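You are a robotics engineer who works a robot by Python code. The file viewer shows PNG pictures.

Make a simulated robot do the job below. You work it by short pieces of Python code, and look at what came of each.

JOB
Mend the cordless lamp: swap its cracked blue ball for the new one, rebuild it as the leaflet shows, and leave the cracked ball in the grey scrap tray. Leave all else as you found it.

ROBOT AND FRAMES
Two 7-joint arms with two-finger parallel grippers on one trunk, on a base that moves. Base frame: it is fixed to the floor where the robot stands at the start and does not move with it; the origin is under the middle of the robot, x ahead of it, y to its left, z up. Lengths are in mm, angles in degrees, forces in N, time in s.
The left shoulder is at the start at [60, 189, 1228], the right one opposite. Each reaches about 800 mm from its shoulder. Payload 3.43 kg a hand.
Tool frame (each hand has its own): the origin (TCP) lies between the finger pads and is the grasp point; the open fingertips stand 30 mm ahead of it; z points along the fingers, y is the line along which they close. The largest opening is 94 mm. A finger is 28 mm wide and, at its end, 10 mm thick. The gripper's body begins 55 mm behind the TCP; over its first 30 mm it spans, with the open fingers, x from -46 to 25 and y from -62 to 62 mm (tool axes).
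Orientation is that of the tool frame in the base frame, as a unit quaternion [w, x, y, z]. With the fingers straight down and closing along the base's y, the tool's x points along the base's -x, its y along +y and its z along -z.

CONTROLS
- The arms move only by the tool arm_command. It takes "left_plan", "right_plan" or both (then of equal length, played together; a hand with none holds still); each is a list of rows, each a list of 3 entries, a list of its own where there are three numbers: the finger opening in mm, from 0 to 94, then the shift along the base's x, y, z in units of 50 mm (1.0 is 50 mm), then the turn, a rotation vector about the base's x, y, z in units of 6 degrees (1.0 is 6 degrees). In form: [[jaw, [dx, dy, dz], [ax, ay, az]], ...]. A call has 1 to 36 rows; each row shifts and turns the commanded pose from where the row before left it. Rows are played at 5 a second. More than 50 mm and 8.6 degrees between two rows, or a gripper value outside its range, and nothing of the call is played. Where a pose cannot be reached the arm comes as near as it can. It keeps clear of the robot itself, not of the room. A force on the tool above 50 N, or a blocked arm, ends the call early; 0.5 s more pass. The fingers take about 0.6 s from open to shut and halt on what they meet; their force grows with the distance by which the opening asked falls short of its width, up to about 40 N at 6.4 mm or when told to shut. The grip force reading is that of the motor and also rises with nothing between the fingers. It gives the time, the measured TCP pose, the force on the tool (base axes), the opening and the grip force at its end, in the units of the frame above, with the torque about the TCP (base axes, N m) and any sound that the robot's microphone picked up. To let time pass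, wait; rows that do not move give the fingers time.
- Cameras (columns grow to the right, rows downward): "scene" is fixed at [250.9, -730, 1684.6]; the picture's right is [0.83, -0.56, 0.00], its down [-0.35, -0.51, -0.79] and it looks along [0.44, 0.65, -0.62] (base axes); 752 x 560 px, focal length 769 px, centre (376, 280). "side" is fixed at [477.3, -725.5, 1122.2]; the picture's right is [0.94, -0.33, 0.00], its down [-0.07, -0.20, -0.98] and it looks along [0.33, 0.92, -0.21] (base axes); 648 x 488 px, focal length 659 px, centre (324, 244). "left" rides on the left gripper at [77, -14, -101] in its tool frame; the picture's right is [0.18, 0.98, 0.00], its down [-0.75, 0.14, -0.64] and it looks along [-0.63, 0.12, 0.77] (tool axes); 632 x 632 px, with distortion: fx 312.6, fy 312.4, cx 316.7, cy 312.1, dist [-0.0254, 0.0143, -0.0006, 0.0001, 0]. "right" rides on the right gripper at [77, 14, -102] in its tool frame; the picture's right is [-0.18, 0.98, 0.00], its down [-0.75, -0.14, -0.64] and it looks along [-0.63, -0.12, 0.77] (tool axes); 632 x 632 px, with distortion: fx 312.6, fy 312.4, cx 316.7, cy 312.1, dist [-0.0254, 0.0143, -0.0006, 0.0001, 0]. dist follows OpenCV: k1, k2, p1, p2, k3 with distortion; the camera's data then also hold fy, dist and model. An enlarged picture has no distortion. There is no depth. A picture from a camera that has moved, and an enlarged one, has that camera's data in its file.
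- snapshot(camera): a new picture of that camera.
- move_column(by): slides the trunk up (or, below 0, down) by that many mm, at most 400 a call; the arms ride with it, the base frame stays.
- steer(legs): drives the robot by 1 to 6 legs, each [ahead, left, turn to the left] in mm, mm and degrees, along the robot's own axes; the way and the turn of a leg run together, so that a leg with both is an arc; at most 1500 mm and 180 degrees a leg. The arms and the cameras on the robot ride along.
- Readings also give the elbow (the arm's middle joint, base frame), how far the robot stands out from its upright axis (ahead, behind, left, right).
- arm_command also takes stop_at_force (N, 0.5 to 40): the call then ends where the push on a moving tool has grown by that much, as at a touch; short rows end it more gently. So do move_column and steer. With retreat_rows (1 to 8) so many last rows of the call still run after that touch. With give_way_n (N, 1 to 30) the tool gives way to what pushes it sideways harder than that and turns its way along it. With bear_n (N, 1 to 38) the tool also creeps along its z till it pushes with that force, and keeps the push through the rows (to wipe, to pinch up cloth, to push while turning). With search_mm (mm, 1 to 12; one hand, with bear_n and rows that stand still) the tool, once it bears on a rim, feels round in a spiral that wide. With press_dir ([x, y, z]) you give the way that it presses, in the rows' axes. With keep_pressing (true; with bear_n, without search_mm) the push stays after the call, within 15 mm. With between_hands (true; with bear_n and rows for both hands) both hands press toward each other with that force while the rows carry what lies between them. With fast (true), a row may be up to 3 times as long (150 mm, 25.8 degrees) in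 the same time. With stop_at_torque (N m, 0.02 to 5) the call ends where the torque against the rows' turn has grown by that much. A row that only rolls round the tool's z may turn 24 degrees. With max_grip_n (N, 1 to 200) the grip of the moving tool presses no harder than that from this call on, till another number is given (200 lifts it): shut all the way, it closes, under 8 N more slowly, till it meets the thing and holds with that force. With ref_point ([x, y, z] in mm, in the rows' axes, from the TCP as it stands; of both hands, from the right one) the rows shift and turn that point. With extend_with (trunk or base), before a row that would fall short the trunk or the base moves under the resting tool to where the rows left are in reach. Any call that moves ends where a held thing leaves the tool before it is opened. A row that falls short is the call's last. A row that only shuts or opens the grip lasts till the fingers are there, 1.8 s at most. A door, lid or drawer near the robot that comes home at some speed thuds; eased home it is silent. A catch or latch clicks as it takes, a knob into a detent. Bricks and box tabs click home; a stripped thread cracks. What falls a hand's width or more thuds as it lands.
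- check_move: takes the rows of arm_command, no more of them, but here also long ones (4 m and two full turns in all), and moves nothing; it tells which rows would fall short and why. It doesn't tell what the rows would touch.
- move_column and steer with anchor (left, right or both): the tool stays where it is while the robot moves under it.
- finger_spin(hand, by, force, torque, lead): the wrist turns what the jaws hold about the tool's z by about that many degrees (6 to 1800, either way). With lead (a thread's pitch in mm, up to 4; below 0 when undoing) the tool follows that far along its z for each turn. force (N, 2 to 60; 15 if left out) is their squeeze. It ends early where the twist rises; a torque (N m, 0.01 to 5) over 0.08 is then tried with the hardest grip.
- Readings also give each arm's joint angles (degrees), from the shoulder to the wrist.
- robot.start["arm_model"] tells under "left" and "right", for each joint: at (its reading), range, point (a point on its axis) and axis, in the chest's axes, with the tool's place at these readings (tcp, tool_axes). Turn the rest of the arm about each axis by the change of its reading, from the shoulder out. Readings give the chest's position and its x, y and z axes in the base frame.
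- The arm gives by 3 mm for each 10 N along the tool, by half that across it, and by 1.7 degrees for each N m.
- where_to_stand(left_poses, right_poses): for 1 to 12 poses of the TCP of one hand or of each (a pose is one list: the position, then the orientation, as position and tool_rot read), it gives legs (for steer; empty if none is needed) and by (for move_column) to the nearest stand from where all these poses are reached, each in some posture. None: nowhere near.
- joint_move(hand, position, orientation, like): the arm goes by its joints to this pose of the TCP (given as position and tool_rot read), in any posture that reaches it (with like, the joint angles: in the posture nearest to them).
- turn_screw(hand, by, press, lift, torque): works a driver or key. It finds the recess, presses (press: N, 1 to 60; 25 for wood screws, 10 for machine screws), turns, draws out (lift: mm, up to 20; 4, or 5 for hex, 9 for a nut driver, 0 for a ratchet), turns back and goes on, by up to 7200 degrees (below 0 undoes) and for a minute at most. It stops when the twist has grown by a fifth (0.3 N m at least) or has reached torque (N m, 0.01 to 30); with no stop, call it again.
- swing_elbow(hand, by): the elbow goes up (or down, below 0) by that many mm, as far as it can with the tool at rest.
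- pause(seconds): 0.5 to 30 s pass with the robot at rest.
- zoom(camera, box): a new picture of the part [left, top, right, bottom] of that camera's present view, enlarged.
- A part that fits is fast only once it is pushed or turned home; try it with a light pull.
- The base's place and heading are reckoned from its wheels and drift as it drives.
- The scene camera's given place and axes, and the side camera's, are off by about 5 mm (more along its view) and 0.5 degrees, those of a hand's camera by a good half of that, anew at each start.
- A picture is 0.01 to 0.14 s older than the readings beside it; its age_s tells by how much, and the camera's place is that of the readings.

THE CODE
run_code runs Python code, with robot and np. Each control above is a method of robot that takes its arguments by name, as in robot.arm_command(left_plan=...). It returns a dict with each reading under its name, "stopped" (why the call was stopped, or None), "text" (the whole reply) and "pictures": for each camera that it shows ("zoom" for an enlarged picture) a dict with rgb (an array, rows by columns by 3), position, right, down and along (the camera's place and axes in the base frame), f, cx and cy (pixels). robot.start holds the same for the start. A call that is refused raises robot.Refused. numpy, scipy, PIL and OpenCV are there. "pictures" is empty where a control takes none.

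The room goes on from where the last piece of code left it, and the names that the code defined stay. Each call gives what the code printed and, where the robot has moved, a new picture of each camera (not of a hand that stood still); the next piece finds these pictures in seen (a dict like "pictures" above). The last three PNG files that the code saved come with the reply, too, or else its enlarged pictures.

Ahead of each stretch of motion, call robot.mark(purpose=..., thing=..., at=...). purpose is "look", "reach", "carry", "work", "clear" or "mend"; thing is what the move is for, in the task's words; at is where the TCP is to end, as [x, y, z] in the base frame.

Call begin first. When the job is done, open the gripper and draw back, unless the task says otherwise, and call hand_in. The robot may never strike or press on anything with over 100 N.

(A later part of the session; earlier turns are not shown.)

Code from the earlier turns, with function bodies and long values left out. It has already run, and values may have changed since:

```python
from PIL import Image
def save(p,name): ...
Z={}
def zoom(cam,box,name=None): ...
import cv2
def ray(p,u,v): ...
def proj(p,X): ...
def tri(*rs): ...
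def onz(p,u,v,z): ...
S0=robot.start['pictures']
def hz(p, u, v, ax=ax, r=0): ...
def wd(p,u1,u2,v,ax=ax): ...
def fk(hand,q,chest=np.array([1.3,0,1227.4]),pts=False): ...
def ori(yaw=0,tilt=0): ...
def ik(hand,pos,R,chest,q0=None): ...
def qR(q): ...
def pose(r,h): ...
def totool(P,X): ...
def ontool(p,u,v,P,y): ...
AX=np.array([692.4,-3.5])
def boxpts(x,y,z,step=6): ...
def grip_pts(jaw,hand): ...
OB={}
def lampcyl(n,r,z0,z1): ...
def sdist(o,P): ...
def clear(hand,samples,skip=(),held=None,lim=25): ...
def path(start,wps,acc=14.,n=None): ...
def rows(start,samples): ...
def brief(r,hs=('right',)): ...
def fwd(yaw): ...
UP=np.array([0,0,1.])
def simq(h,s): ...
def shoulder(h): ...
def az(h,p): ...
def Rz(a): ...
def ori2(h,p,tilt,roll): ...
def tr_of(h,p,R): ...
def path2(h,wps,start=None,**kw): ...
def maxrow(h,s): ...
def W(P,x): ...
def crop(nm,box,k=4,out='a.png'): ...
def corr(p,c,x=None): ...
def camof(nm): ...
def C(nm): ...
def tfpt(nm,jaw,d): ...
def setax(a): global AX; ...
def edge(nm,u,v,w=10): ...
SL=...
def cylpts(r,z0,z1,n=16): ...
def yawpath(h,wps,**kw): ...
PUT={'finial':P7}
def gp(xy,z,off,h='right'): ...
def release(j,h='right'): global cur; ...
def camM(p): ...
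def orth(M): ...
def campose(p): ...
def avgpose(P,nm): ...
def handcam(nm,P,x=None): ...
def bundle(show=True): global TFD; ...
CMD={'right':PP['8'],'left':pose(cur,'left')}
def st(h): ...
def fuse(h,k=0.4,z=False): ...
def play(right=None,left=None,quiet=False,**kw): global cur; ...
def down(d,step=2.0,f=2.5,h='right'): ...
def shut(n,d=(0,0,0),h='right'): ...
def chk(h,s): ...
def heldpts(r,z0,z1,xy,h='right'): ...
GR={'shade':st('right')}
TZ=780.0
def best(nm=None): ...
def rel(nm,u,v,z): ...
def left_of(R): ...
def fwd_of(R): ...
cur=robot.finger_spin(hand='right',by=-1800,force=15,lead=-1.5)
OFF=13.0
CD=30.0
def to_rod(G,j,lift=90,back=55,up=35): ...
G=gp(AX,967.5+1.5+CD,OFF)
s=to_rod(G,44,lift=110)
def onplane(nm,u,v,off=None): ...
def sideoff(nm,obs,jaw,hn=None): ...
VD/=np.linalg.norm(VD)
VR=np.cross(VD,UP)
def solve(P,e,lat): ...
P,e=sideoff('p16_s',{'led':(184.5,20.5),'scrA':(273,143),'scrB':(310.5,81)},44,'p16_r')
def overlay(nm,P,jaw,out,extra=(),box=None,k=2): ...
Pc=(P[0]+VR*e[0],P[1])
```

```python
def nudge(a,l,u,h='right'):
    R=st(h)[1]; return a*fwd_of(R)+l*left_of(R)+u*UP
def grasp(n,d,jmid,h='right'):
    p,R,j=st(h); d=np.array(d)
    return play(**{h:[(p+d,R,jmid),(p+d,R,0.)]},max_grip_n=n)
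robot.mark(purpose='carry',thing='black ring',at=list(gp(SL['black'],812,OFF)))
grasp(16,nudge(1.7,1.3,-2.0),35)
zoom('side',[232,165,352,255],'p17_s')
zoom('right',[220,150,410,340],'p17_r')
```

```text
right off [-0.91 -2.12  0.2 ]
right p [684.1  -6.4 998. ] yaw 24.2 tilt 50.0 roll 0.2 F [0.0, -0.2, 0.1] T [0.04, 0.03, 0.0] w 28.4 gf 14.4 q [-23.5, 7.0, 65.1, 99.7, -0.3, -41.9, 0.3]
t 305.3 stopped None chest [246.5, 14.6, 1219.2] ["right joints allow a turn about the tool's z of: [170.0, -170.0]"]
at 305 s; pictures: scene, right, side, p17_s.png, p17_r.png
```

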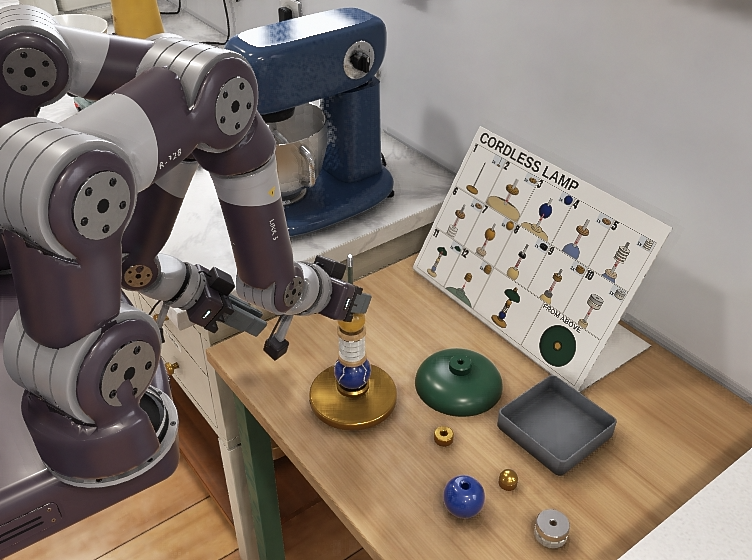

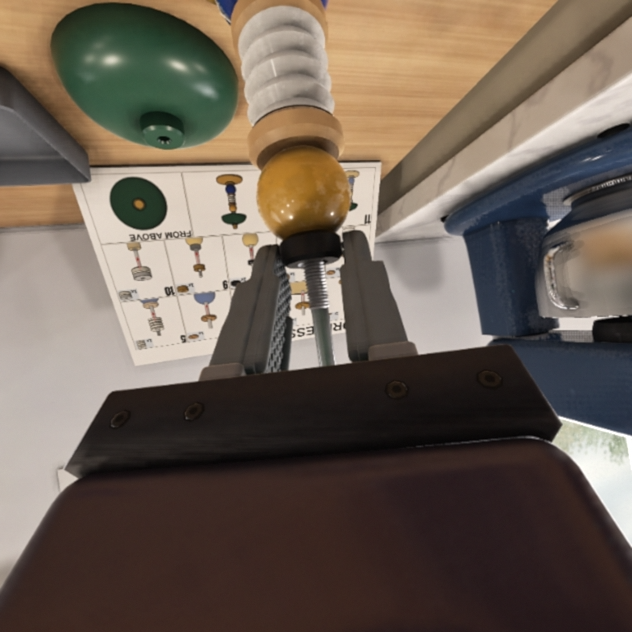

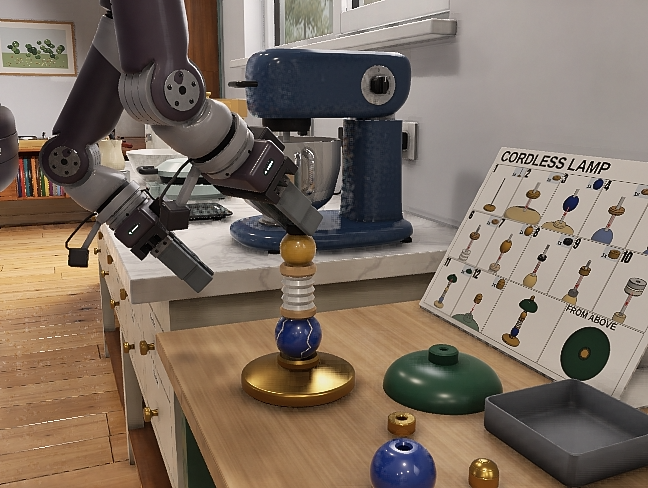

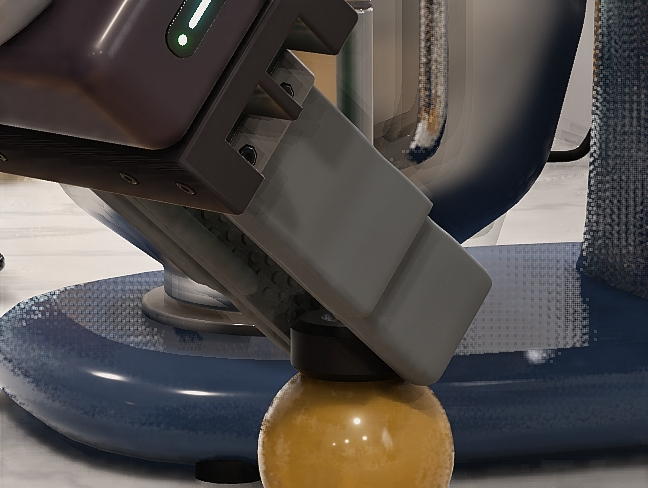

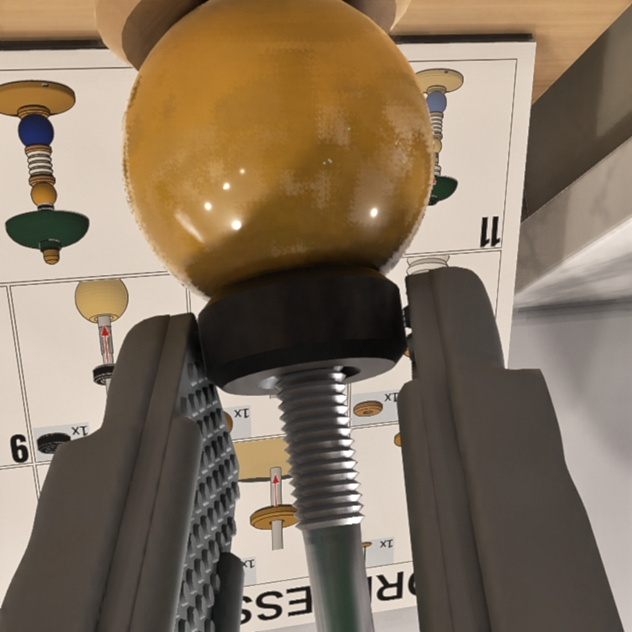

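```python
print(onplane('p17_r',307,378),onplane('p17_r',333,530))
P,e=sideoff('p17_s',{'led':(182.5,39.5)},28,'p17_r'); solve(P,e,onplane('p17_r',333,530)[0])
def off_rod(name,zb,r,ht,below,wj,slot=None,zt=None):
    """below: part's bottom under the TCP"""
    GR[name]=st('right'); OB.pop(name,None)
    p0=st('right')[0]; T=gp(slot or SL[name],(zt or TZ)+below,OFF); H=1061.5-zb
    far=np.linalg.norm(T[:2]-p0[:2])
    s=path2('right',[dict(p=p0+UP*(H+4),v=24),dict(p=p0+UP*(H+34),r=28,v=30),dict(p=T+UP*(p0[2]+H-T[2]-(60 if far>250 else -10)),r=80),dict(p=T+UP*7,v=38)])
    print(clear('right',[(p,R,wj) for p,R,j in s],held=heldpts(r,zb,zb+ht,AX)))
    t=robot.check_move(right_plan=rows(st('right'),s)[:36])['text'];print(t,len(s),maxrow('right',s))
    return s,t.startswith('every row')
s,ok=off_rod('black',967,14,12,30.5,28)
if ok:
    play(right=s)
    zoom('right',[220,150,410,340],'p18_r')
    down(12,1.5,f=2.5)
    PUT['black']=st('right')
    zoom('right',[220,150,410,340],'p19_r')
    zoom('side',[300,350,420,440],'p19_s')
```

```text
(-0.15, -18.31) (0.43, 2.96)
hand seen off by (right, up): [[-1.54, -0.23]]
axis ahead 13.87 left 0.43  tcp z 997.06 reckoned [684.28  -6.25 997.29] reckoned ahead/left 12.26 0.92
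{('table', 'h'): (6.1, 17), ('table', 'f'): (7.0, 17), ('rod', 'f'): (8.9, 0), ('rod', 'h'): (8.9, 3), ('amber', 'h'): (12.3, 0), ('amber', 'f'): (13.2, 0), ('table', 'b'): (21.6, 17)}
every row is in reach 18 (np.float64(39.8), np.float64(5.0))
right off [-0.3   2.08  2.4 ]
right p [ 691.8 -124.5  819.9] yaw 7.0 tilt 49.9 roll 0.1 F [0.2, -0.7, 0.9] T [-0.01, 0.02, 0.0] w 28.4 gf 13.8 q [-6.9, 55.0, 63.4, 74.3, 0.3, -62.7, 0.2]
t 309.4 stopped None chest [249.2, 14.3, 1238.5] ["right joints allow a turn about the tool's z of: [170.0, -170.0]"]
right off [-0.88  0.15  3.34]
right p [ 691.1 -125.6  809.8] yaw 7.0 tilt 49.9 roll 0.0 F [0.5, -0.5, 2.1] T [-0.02, -0.05, -0.02] w 28.4 gf 14.0 q [-6.7, 57.4, 63.0, 72.4, 0.2, -62.8, 0.1]
t 311.3 stopped stopped in row 7 (right hand): the force on the tool changed by as much as was asked; the commanded pose now lies on the row's line, as far along as the tool got chest [249.0, 14.4, 1238.5] ["right joints allow a turn about the tool's z of: [170.0, -170.0]", "stopped in row 7 (right hand): the force on the tool changed by as much as was asked; the commanded pose now lies on the row's line, as far along as the tool got"]
at 311 s; pictures: scene, right, side, p18_r.png, p19_r.png, p19_s.png
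```

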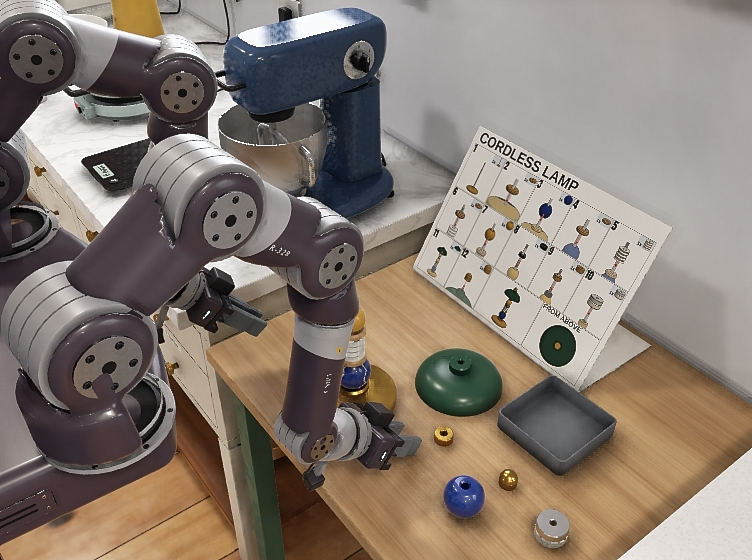

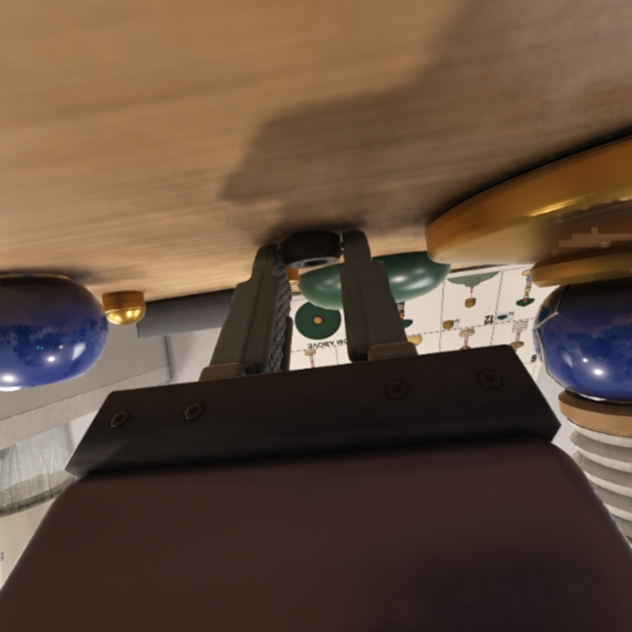

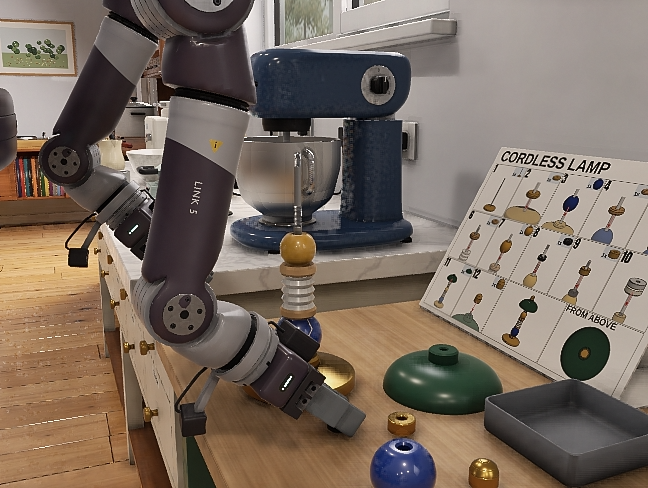

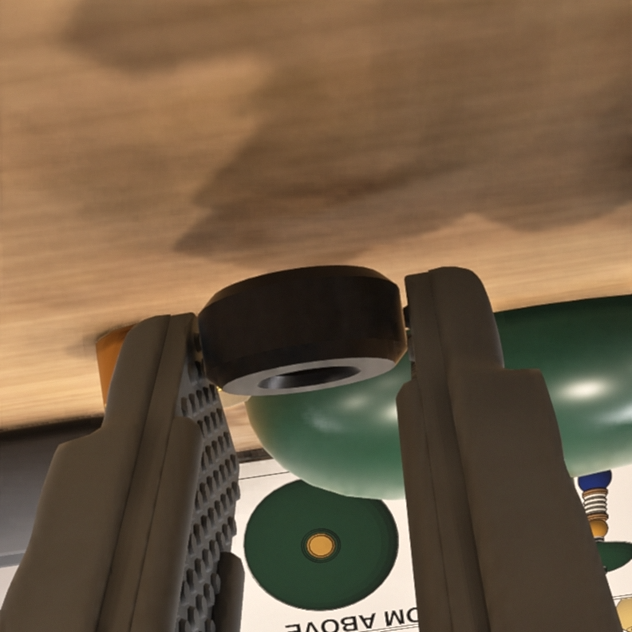

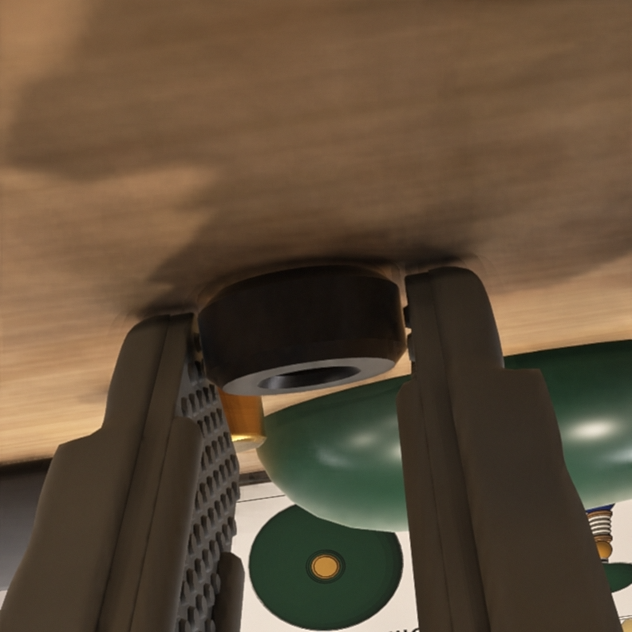

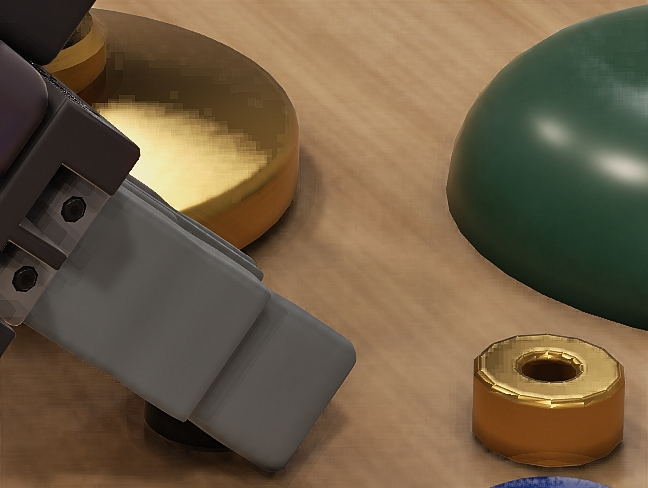

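```python
def parked(name,r,ht):
    p,R,_=PUT[name]; c=p+fwd_of(R)*OFF; OB[name+'P']=('cyl',c[0],c[1],r,780,780+ht)
def next_rod(prev,r,ht,jrel,name,thing,zc,j,lift=70):
    global s
    parked(prev,r,ht)
    robot.mark(purpose='clear',thing=THING[prev],at=list(st('right')[0]))
    release(jrel)
    G=gp(AX,zc+CD,OFF-1.7)
    s=to_rod(G,j,lift=lift,back=60,up=25)
    c=clear('right',s);print(G,c)
    t=robot.check_move(right_plan=rows(st('right'),s)[:36])['text'];print(t,len(s),maxrow('right',s))
    bad=[k for k,v in c.items() if v[0]<3.5 and k[0]!='table']
    if t.startswith('every row') and not bad:
        robot.mark(purpose='reach',thing=thing,at=list(G)); play(right=s); return True
    print('NOT PLAYED',bad); return False
THING=dict(black='black ring',amber='amber ball',disc2='upper wooden disc',rib='white ribbed piece',disc1='lower wooden disc',ball='cracked blue ball',newball='new blue ball',nut='brass nut',module='light module',shade='lamp shade',finial='finial')
if next_rod('black',14,12,42,'amber',THING['amber'],934,58):
    zoom('side',[232,185,352,275],'p20_s')
    zoom('right',[210,150,420,360],'p20_r')
```

```text
[684.79  -5.04 964.  ] {('blackP', 'f'): (6.9, 0), ('table', 'f'): (7.1, 0), ('amber', 'f'): (7.8, 8), ('disc2', 'f'): (7.9, 9), ('rib', 'f'): (17.7, 9), ('base', 'f'): (20.5, 0), ('rod', 'b'): (20.5, 9), ('table', 'b'): (21.9, 0), ('rod', 'f'): (24.0, 8)}
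every row is in reach 10 (np.float64(40.5), np.float64(4.4))
right off [-0.99 -1.36 -1.2 ]
right p [683.8  -6.4 962.8] yaw 24.0 tilt 49.8 roll -0.1 F [0.5, 0.1, 0.3] T [-0.02, -0.03, 0.02] w 58.0 gf 0.0 q [-23.9, 24.4, 58.8, 98.6, 0.6, -51.7, -0.2]
t 314.4 stopped None chest [248.9, 14.7, 1238.5] ["right joints allow a turn about the tool's z of: [170.0, -170.0]"]
at 314 s; pictures: scene, right, side, p20_s.png, p20_r.png
```

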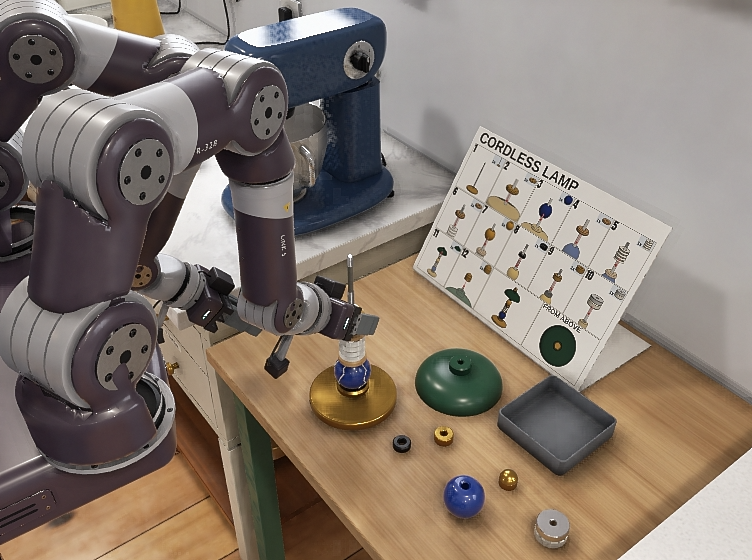

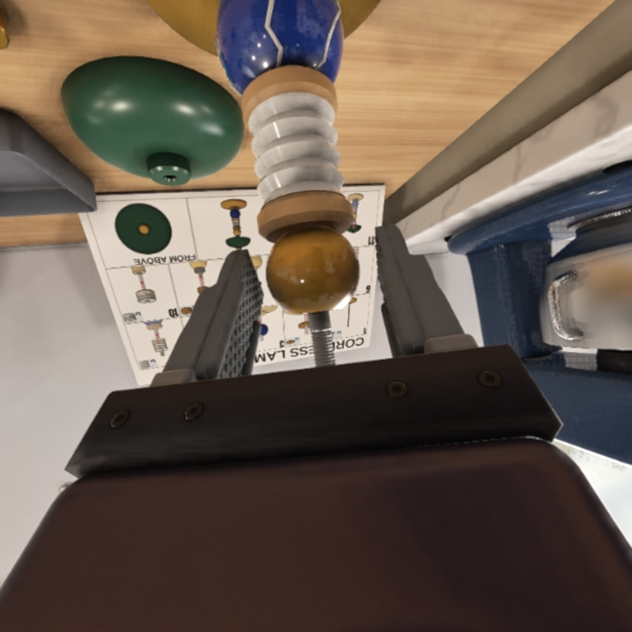

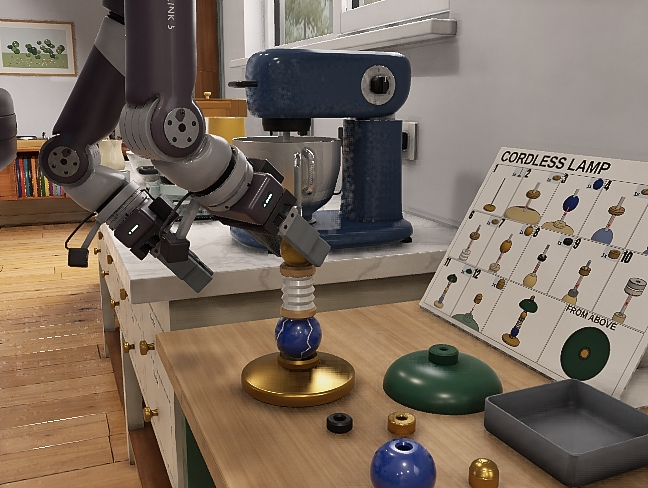

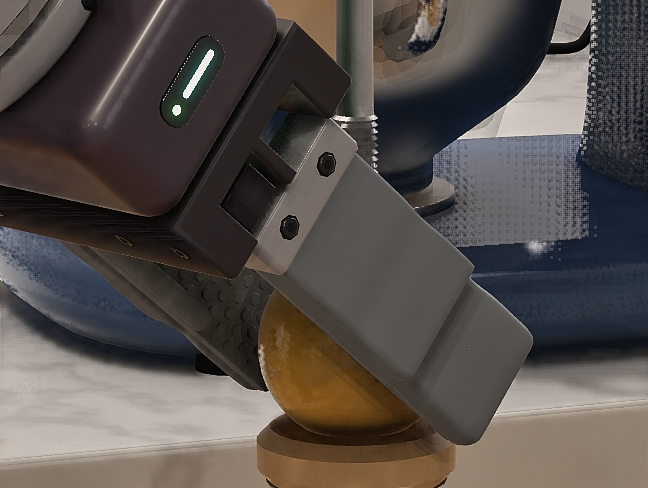

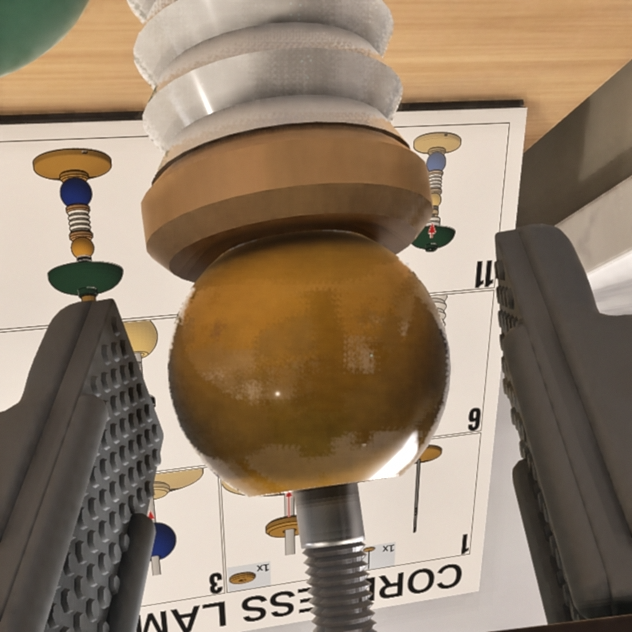

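```python
def led(nm,hn=None):
    u,v=proj(C(nm),W(best(hn),tfpt('led',0,TFD['led'])));im=Z[nm]['rgb'].astype(int)
    m=(im.min(2)>200).astype(np.uint8);n,lab,stt,cen=cv2.connectedComponentsWithStats(m)
    c=[(np.hypot(*(cen[i]-[u,v])),cen[i]) for i in range(1,n) if 8<stt[i,4]<260 and max(stt[i,2:4])<1.7*min(stt[i,2:4])]
    return tuple(min(c,key=lambda t:t[0])[1])
print(led('p20_s','p20_r'),onplane('p20_r',330.5,515),onplane('p20_r',309,365))
P,e=sideoff('p20_s',{'led':led('p20_s','p20_r'),'scrA':(289.5,227),'scrB':(326.5,164)},58,'p20_r'); a=solve(P,e,onplane('p20_r',330.5,515)[0])
```

```text
(np.float64(176.35714285714286), np.float64(109.65714285714286)) (-0.43, 8.24) (-0.53, -14.87)
hand seen off by (right, up): [[-2.41, -0.15], [-2.25, -0.24], [-2.17, -0.24]]
axis ahead 15.03 left -0.43  tcp z 962.87 reckoned [683.66  -5.84 963.08] reckoned ahead/left 12.66 0.31
at 314 s; pictures: none, as the robot has not moved
```

```python
robot.mark(purpose='carry',thing='amber ball',at=list(gp(SL['amber'],813,OFF)))
grasp(15,nudge(1.3,-0.5,0.5),49)
zoom('right',[210,150,420,360],'p21_r')
zoom('side',[232,185,352,275],'p21_s')
s,ok=off_rod('amber',931,21.3,36,32.5,42)
if ok and 40<cur['right_grip_width']<45 and np.linalg.norm(cur['right_wrist_force'])<4:
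    play(right=s)
    down(12,1.5,f=2.5)
    PUT['amber']=st('right')
    zoom('right',[210,150,420,360],'p22_r')
```

```text
right off [0.01 0.01 1.08]
right p [685.8  -5.5 965.1] yaw 24.0 tilt 49.9 roll -0.2 F [-1.1, 0.5, 2.6] T [0.01, 0.04, -0.04] w 41.5 gf 11.9 q [-23.8, 24.4, 58.6, 98.4, 0.5, -51.4, -0.2]
t 316.5 stopped None chest [248.9, 14.6, 1238.5] ["right joints allow a turn about the tool's z of: [170.0, -170.0]"]
{('table', 'h'): (5.5, 22), ('disc2', 'h'): (7.8, 0), ('table', 'f'): (8.9, 22), ('disc2', 'f'): (11.2, 0), ('rod', 'f'): (15.1, 0), ('rod', 'h'): (16.3, 5), ('rod', 'b'): (19.7, 0), ('rib', 'h'): (19.8, 0), ('rib', 'f'): (23.2, 0), ('table', 'b'): (23.6, 22)}
every row is in reach 23 (np.float64(41.4), np.float64(6.1))
right off [-0.48 -1.54 -0.6 ]
right p [ 677.9 -360.7  818.9] yaw -26.5 tilt 50.3 roll -0.1 F [0.1, 0.5, -0.8] T [-0.01, 0.0, -0.02] w 41.5 gf 12.1 q [27.3, 57.2, 59.0, 72.3, -0.2, -58.8, -0.2]
t 323.1 stopped None chest [248.9, 13.0, 1239.8] ["right joints allow a turn about the tool's z of: [170.0, -170.0]"]
right off [0.81 1.98 4.94]
right p [ 679.  -357.8  812.2] yaw -26.6 tilt 50.1 roll -0.1 F [-0.6, 0.1, 0.7] T [0.0, -0.02, 0.0] w 41.5 gf 11.9 q [27.0, 59.0, 58.6, 70.8, 0.1, -58.5, -0.1]
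t 324.9 stopped stopped in row 6 (right hand): the force on the tool changed by as much as was asked; the commanded pose now lies on the row's line, as far along as the tool got chest [248.7, 13.2, 1239.8] ["right joints allow a turn about the tool's z of: [170.0, -170.0]", "stopped in row 6 (right hand): the force on the tool changed by as much as was asked; the commanded pose now lies on the row's line, as far along as the tool got"]
at 325 s; pictures: scene, right, side, p21_r.png, p21_s.png, p22_r.png
```

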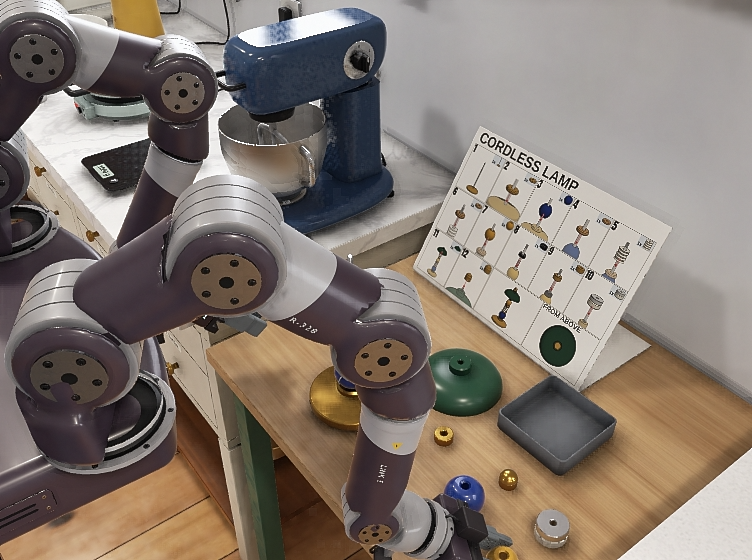

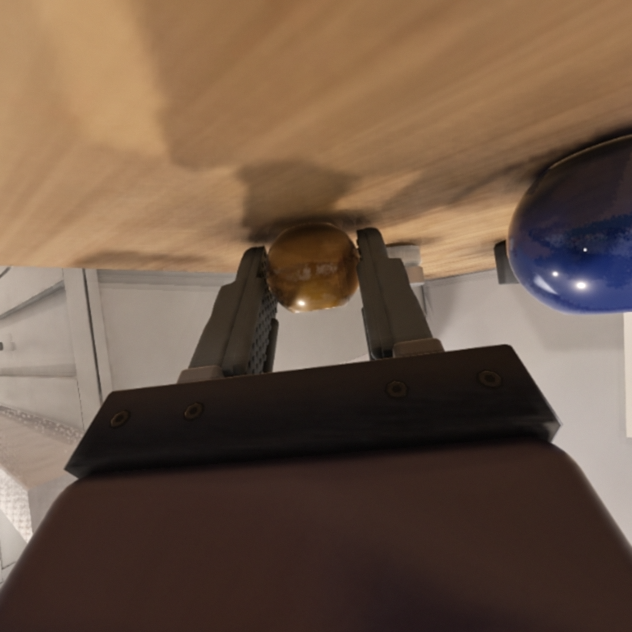

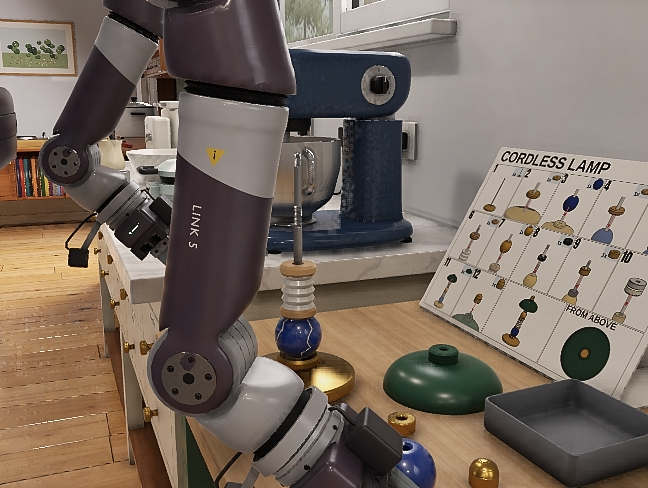

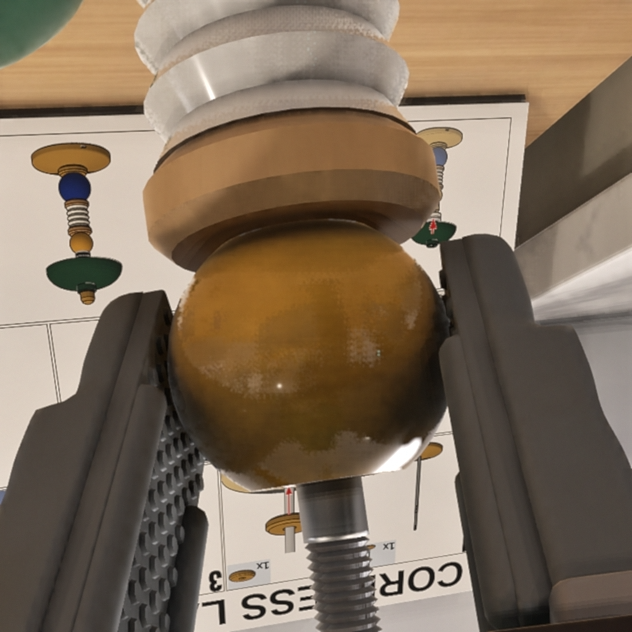

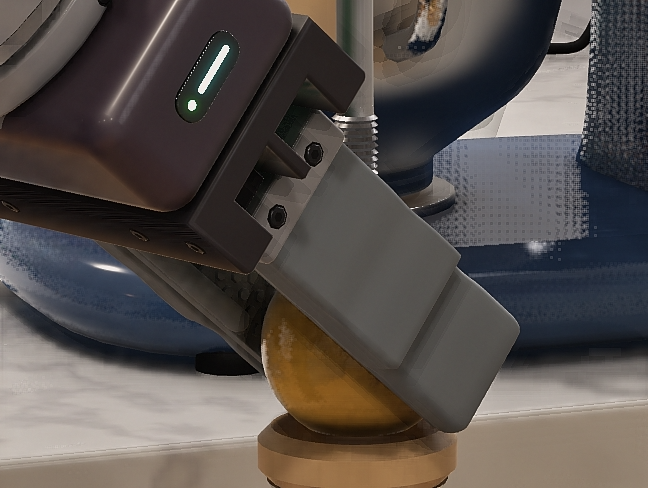

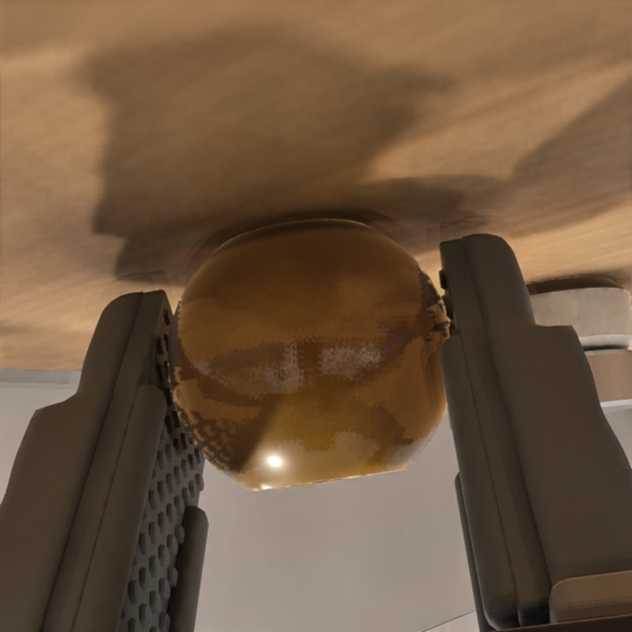

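```python
if next_rod('amber',21.3,36,56,'disc2',THING['disc2'],920.3,60,lift=90):
    zoom('side',[232,195,352,285],'p23_s')
    zoom('right',[210,150,420,360],'p23_r')
    P,e=sideoff('p23_s',{'led':led('p23_s','p23_r')},60,'p23_r')
```

```text
[684.81  -5.06 950.3 ] {('amberP', 'f'): (6.7, 1), ('disc2', 'f'): (8.2, 13), ('table', 'f'): (9.3, 0), ('rib', 'f'): (10.5, 14), ('rod', 'b'): (20.5, 14), ('table', 'b'): (23.6, 0)}
every row is in reach 15 (np.float64(40.9), np.float64(6.7))
right off [-1.91  0.56  2.8 ]
right p [682.9  -4.5 953.1] yaw 24.4 tilt 50.1 roll -0.1 F [0.1, 0.3, -0.2] T [-0.01, -0.02, 0.02] w 59.3 gf 0.0 q [-23.9, 27.6, 58.8, 96.9, 0.1, -53.5, -0.1]
t 329.4 stopped None chest [247.9, 14.0, 1239.0] ["right joints allow a turn about the tool's z of: [170.0, -170.0]"]
hand seen off by (right, up): [[-1.91, -0.31]]
at 329 s; pictures: scene, right, side, p23_s.png, p23_r.png
```

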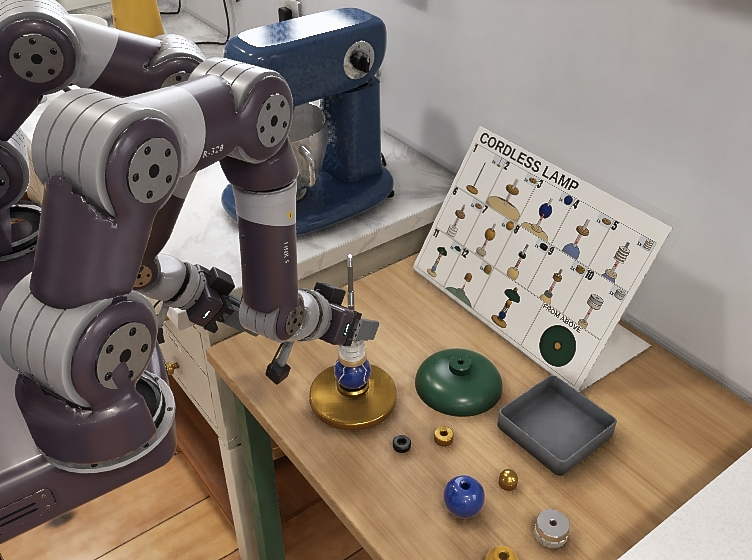

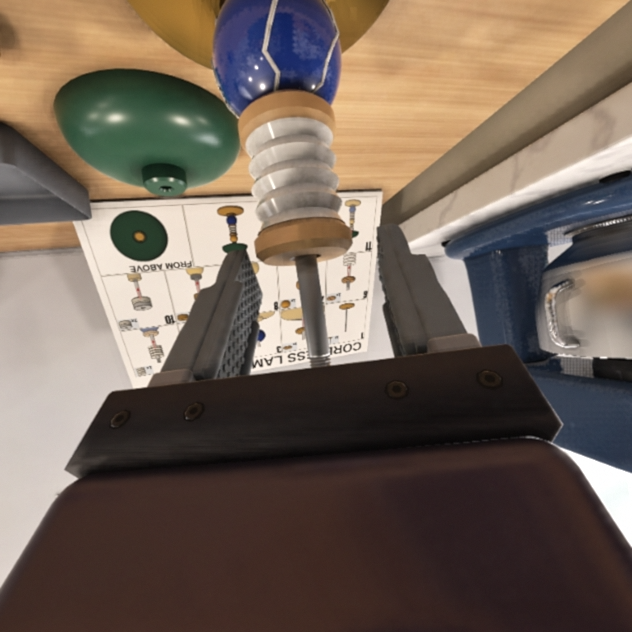

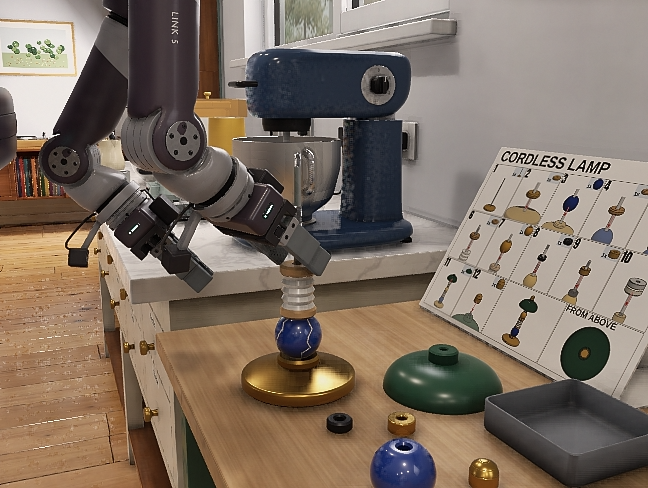

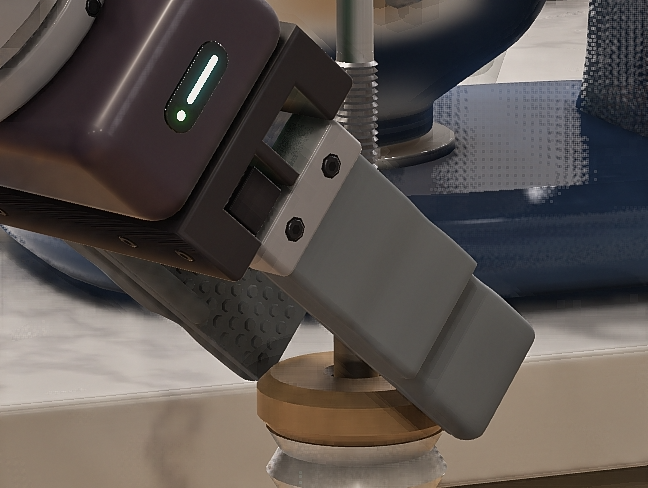

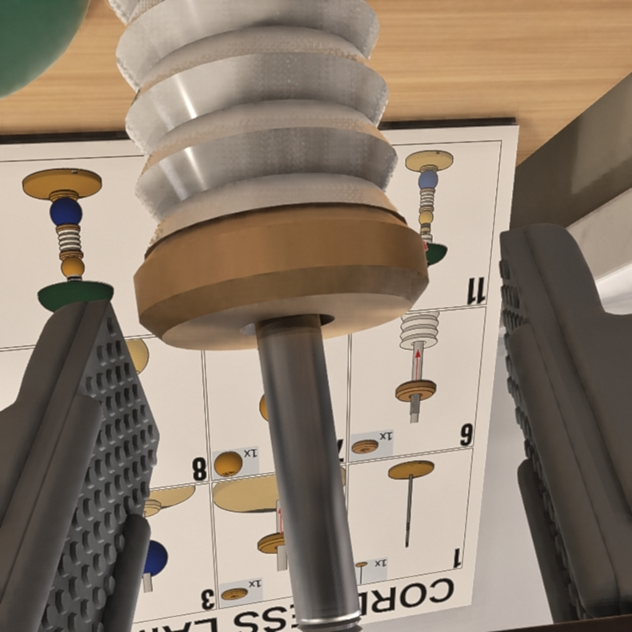

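```python
print(onplane('p23_r',287,324),onplane('p23_r',309,480),onplane('p23_r',329,618))
a=solve(P,e,onplane('p23_r',309,480)[0]); print(CMD['right'][0],campose(Z['p23_r'])[0])
print(wd(C('p23_s'),336,373,30,AX))
```

```text
(-2.99, -21.52) (-2.96, 2.56) (-2.85, 23.82)
axis ahead 12.98 left -2.96  tcp z 951.60 reckoned [683.69  -4.29 951.91] reckoned ahead/left 12.00 -1.18
[684.04  -4.84 951.42] [684.13  -3.53 951.21]
(8.0, array([ 695.04,   -0.4 , 1006.21]))
at 329 s; pictures: none, as the robot has not moved
```

```python
robot.mark(purpose='carry',thing=THING['disc2'],at=list(gp(SL['disc2'],811,OFF)))
grasp(16,nudge(0,-2.6,-1.6),50)
zoom('right',[210,150,420,360],'p24_r')
zoom('side',[232,195,352,285],'p24_s')
P,e=sideoff('p24_s',{'led':led('p24_s','p24_r')},44,'p24_r')
```

```text
right off [-0.22  0.3  -0.42]
right p [684.9  -6.9 949.4] yaw 24.5 tilt 49.9 roll 0.1 F [0.1, -0.8, -0.2] T [0.02, 0.01, -0.01] w 44.7 gf 14.2 q [-23.3, 27.8, 58.7, 96.7, -0.6, -53.2, 0.0]
t 330.7 stopped None chest [247.9, 13.9, 1239.0] ["right joints allow a turn about the tool's z of: [170.0, -170.0]"]
hand seen off by (right, up): [[-1.94, 0.1]]
at 331 s; pictures: scene, right, side, p24_r.png, p24_s.png
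```

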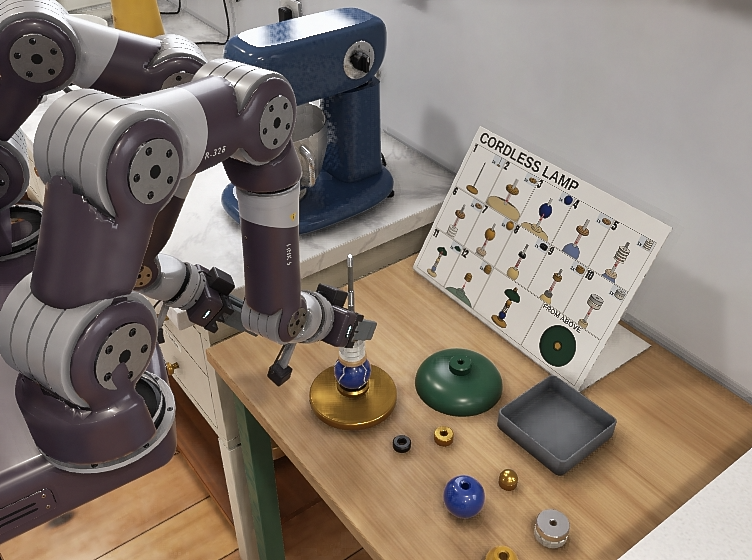

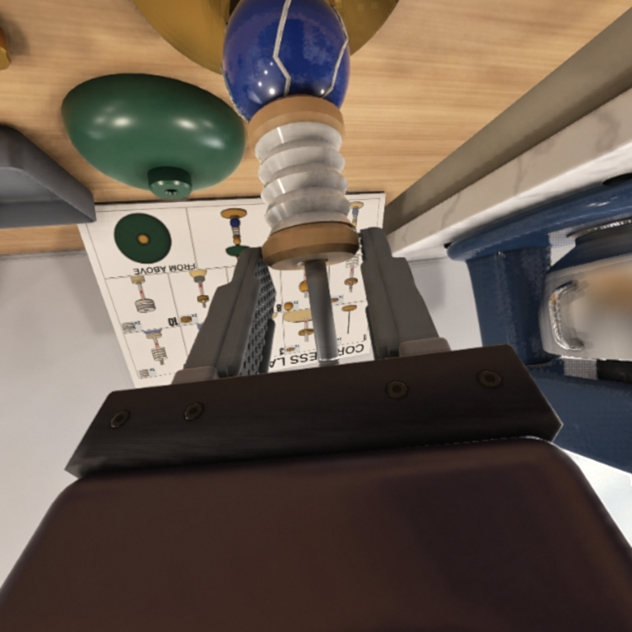

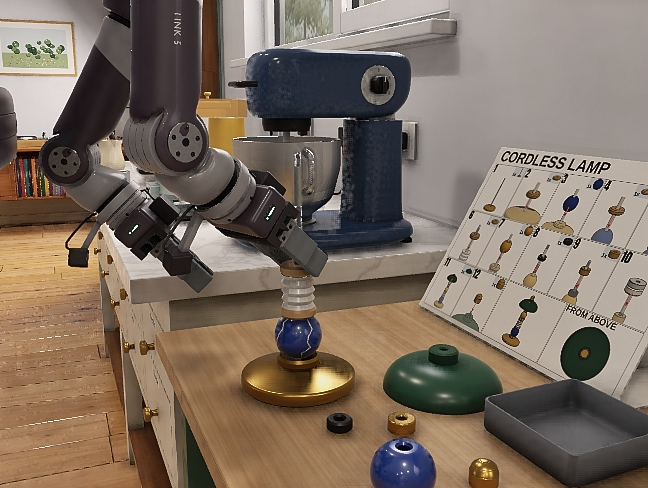

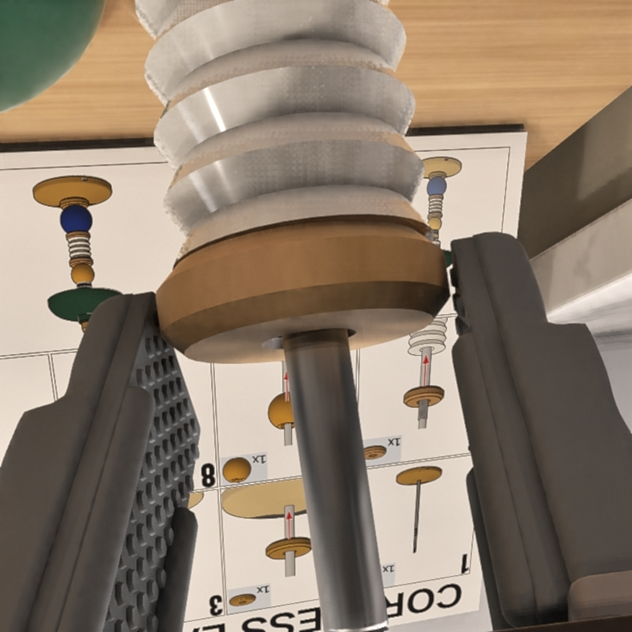

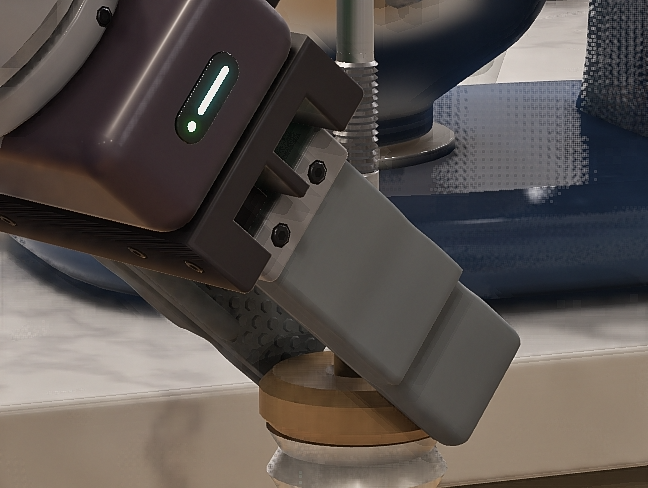

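```python
print(onplane('p24_r',307,336),onplane('p24_r',335,480)); solve(P,e,onplane('p24_r',335,480)[0])
s,ok=off_rod('disc2',919,21.8,12,31.5,44)
d=nudge(0,0.7,0); s=[(p+d,R,j) for p,R,j in s]
if ok:
    play(right=s)
    down(12,1.5,f=2.5)
    PUT['disc2']=st('right')
    zoom('right',[210,150,420,360],'p25_r')
```

```text
(-0.18, -19.28) (0.98, 3.07)
axis ahead 13.86 left 0.98  tcp z 949.74 reckoned [684.91  -7.02 949.64] reckoned ahead/left 12.01 1.82
{('table', 'h'): (7.2, 20), ('table', 'f'): (7.9, 20), ('rib', 'h'): (8.0, 0), ('rib', 'f'): (8.4, 0), ('rod', 'f'): (14.9, 0), ('rod', 'h'): (16.6, 0), ('rod', 'b'): (21.2, 1)}
every row is in reach 21 (np.float64(41.6), np.float64(6.0))
right off [-0.62 -1.67  1.8 ]
right p [ 626.1 -188.5  820.3] yaw -1.9 tilt 50.0 roll -0.4 F [0.1, 0.0, 0.8] T [-0.02, -0.02, 0.04] w 44.7 gf 14.1 q [3.3, 53.7, 69.4, 81.8, -0.3, -75.0, -0.7]
t 335.3 stopped None chest [246.8, 13.1, 1233.6] ["right joints allow a turn about the tool's z of: [170.0, -170.0]"]
right off [ 1.63 -0.8   2.38]
right p [ 628.1 -188.3  809.6] yaw -1.9 tilt 50.0 roll -0.4 F [1.1, 0.1, -0.3] T [0.0, -0.02, 0.01] w 44.7 gf 14.1 q [2.8, 55.9, 68.9, 79.6, 0.1, -74.6, -0.5]
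t 337.2 stopped stopped in row 7 (right hand): the force on the tool changed by as much as was asked; the commanded pose now lies on the row's line, as far along as the tool got chest [246.8, 13.2, 1233.6] ["right joints allow a turn about the tool's z of: [170.0, -170.0]", "stopped in row 7 (right hand): the force on the tool changed by as much as was asked; the commanded pose now lies on the row's line, as far along as the tool got"]
at 337 s; pictures: scene, right, side, p25_r.png
```

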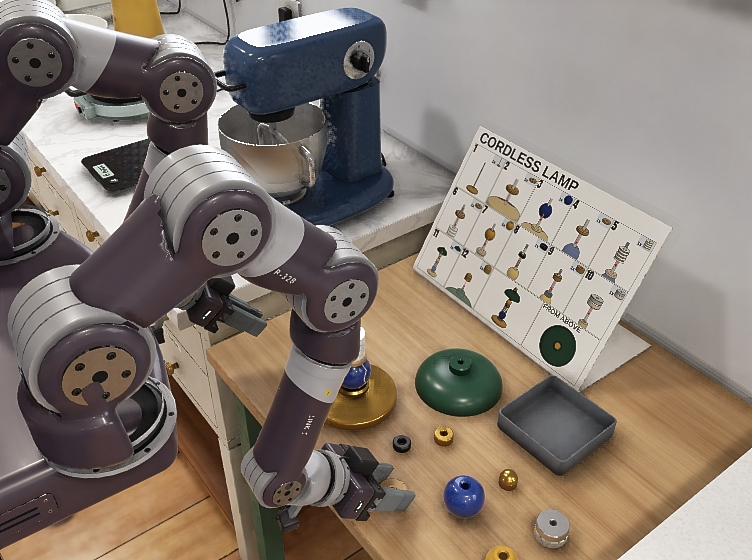

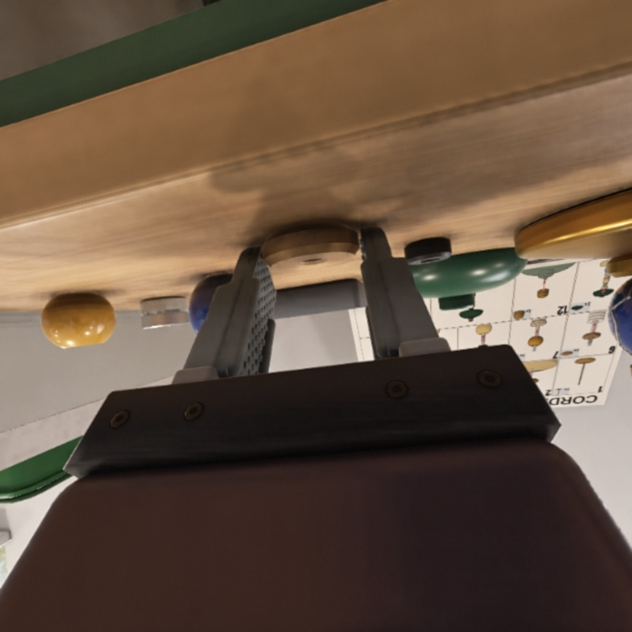

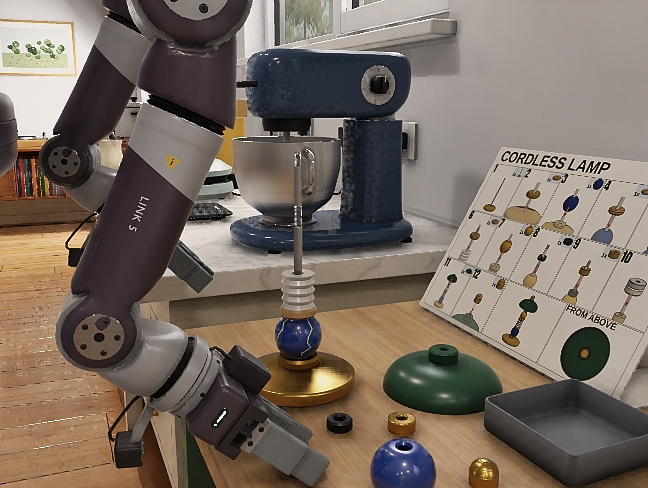

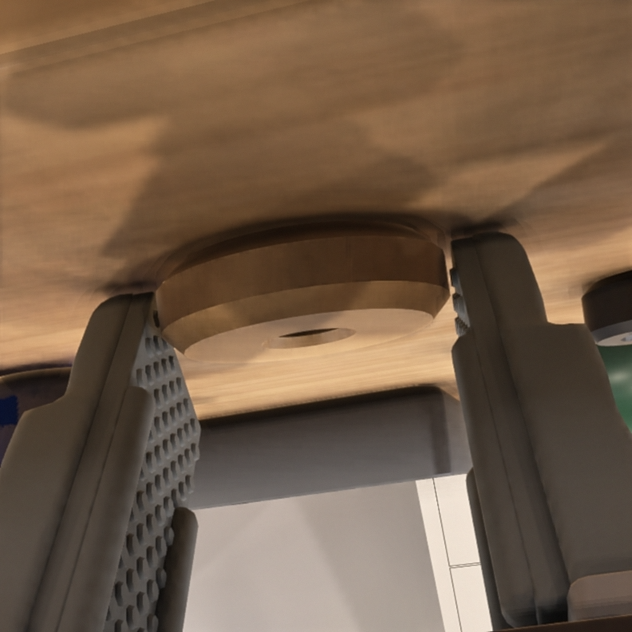

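```python
def rodlat(nm,v0=None):
    pass
if next_rod('disc2',21.8,12,58,'rib',THING['rib'],882,56,lift=60):
    zoom('side',[232,215,352,305],'p26_s')
    zoom('right',[210,160,420,370],'p26_r')
    P,e=sideoff('p26_s',{'led':led('p26_s','p26_r')},56,'p26_r')
```

```text
[684.8   -5.04 912.  ] {('table', 'f'): (6.1, 0), ('disc2P', 'f'): (7.0, 0), ('disc1', 'f'): (7.3, 10), ('rib', 'f'): (8.3, 9), ('rod', 'b'): (20.5, 10), ('rod', 'f'): (23.0, 9), ('ball', 'f'): (25.0, 10)}
every row is in reach 11 (np.float64(39.9), np.float64(6.1))
right off [0.7  0.54 4.5 ]
right p [685.5  -4.5 916.5] yaw 24.2 tilt 50.0 roll 0.3 F [-0.2, 0.5, 0.2] T [0.02, 0.02, 0.01] w 56.6 gf 0.1 q [-23.3, 34.9, 57.8, 93.0, -0.6, -55.8, 0.3]
t 340.5 stopped None chest [248.9, 12.7, 1233.3] ["right joints allow a turn about the tool's z of: [170.0, -170.0]"]
hand seen off by (right, up): [[-0.7, 0.08]]
at 341 s; pictures: scene, right, side, p26_s.png, p26_r.png
```

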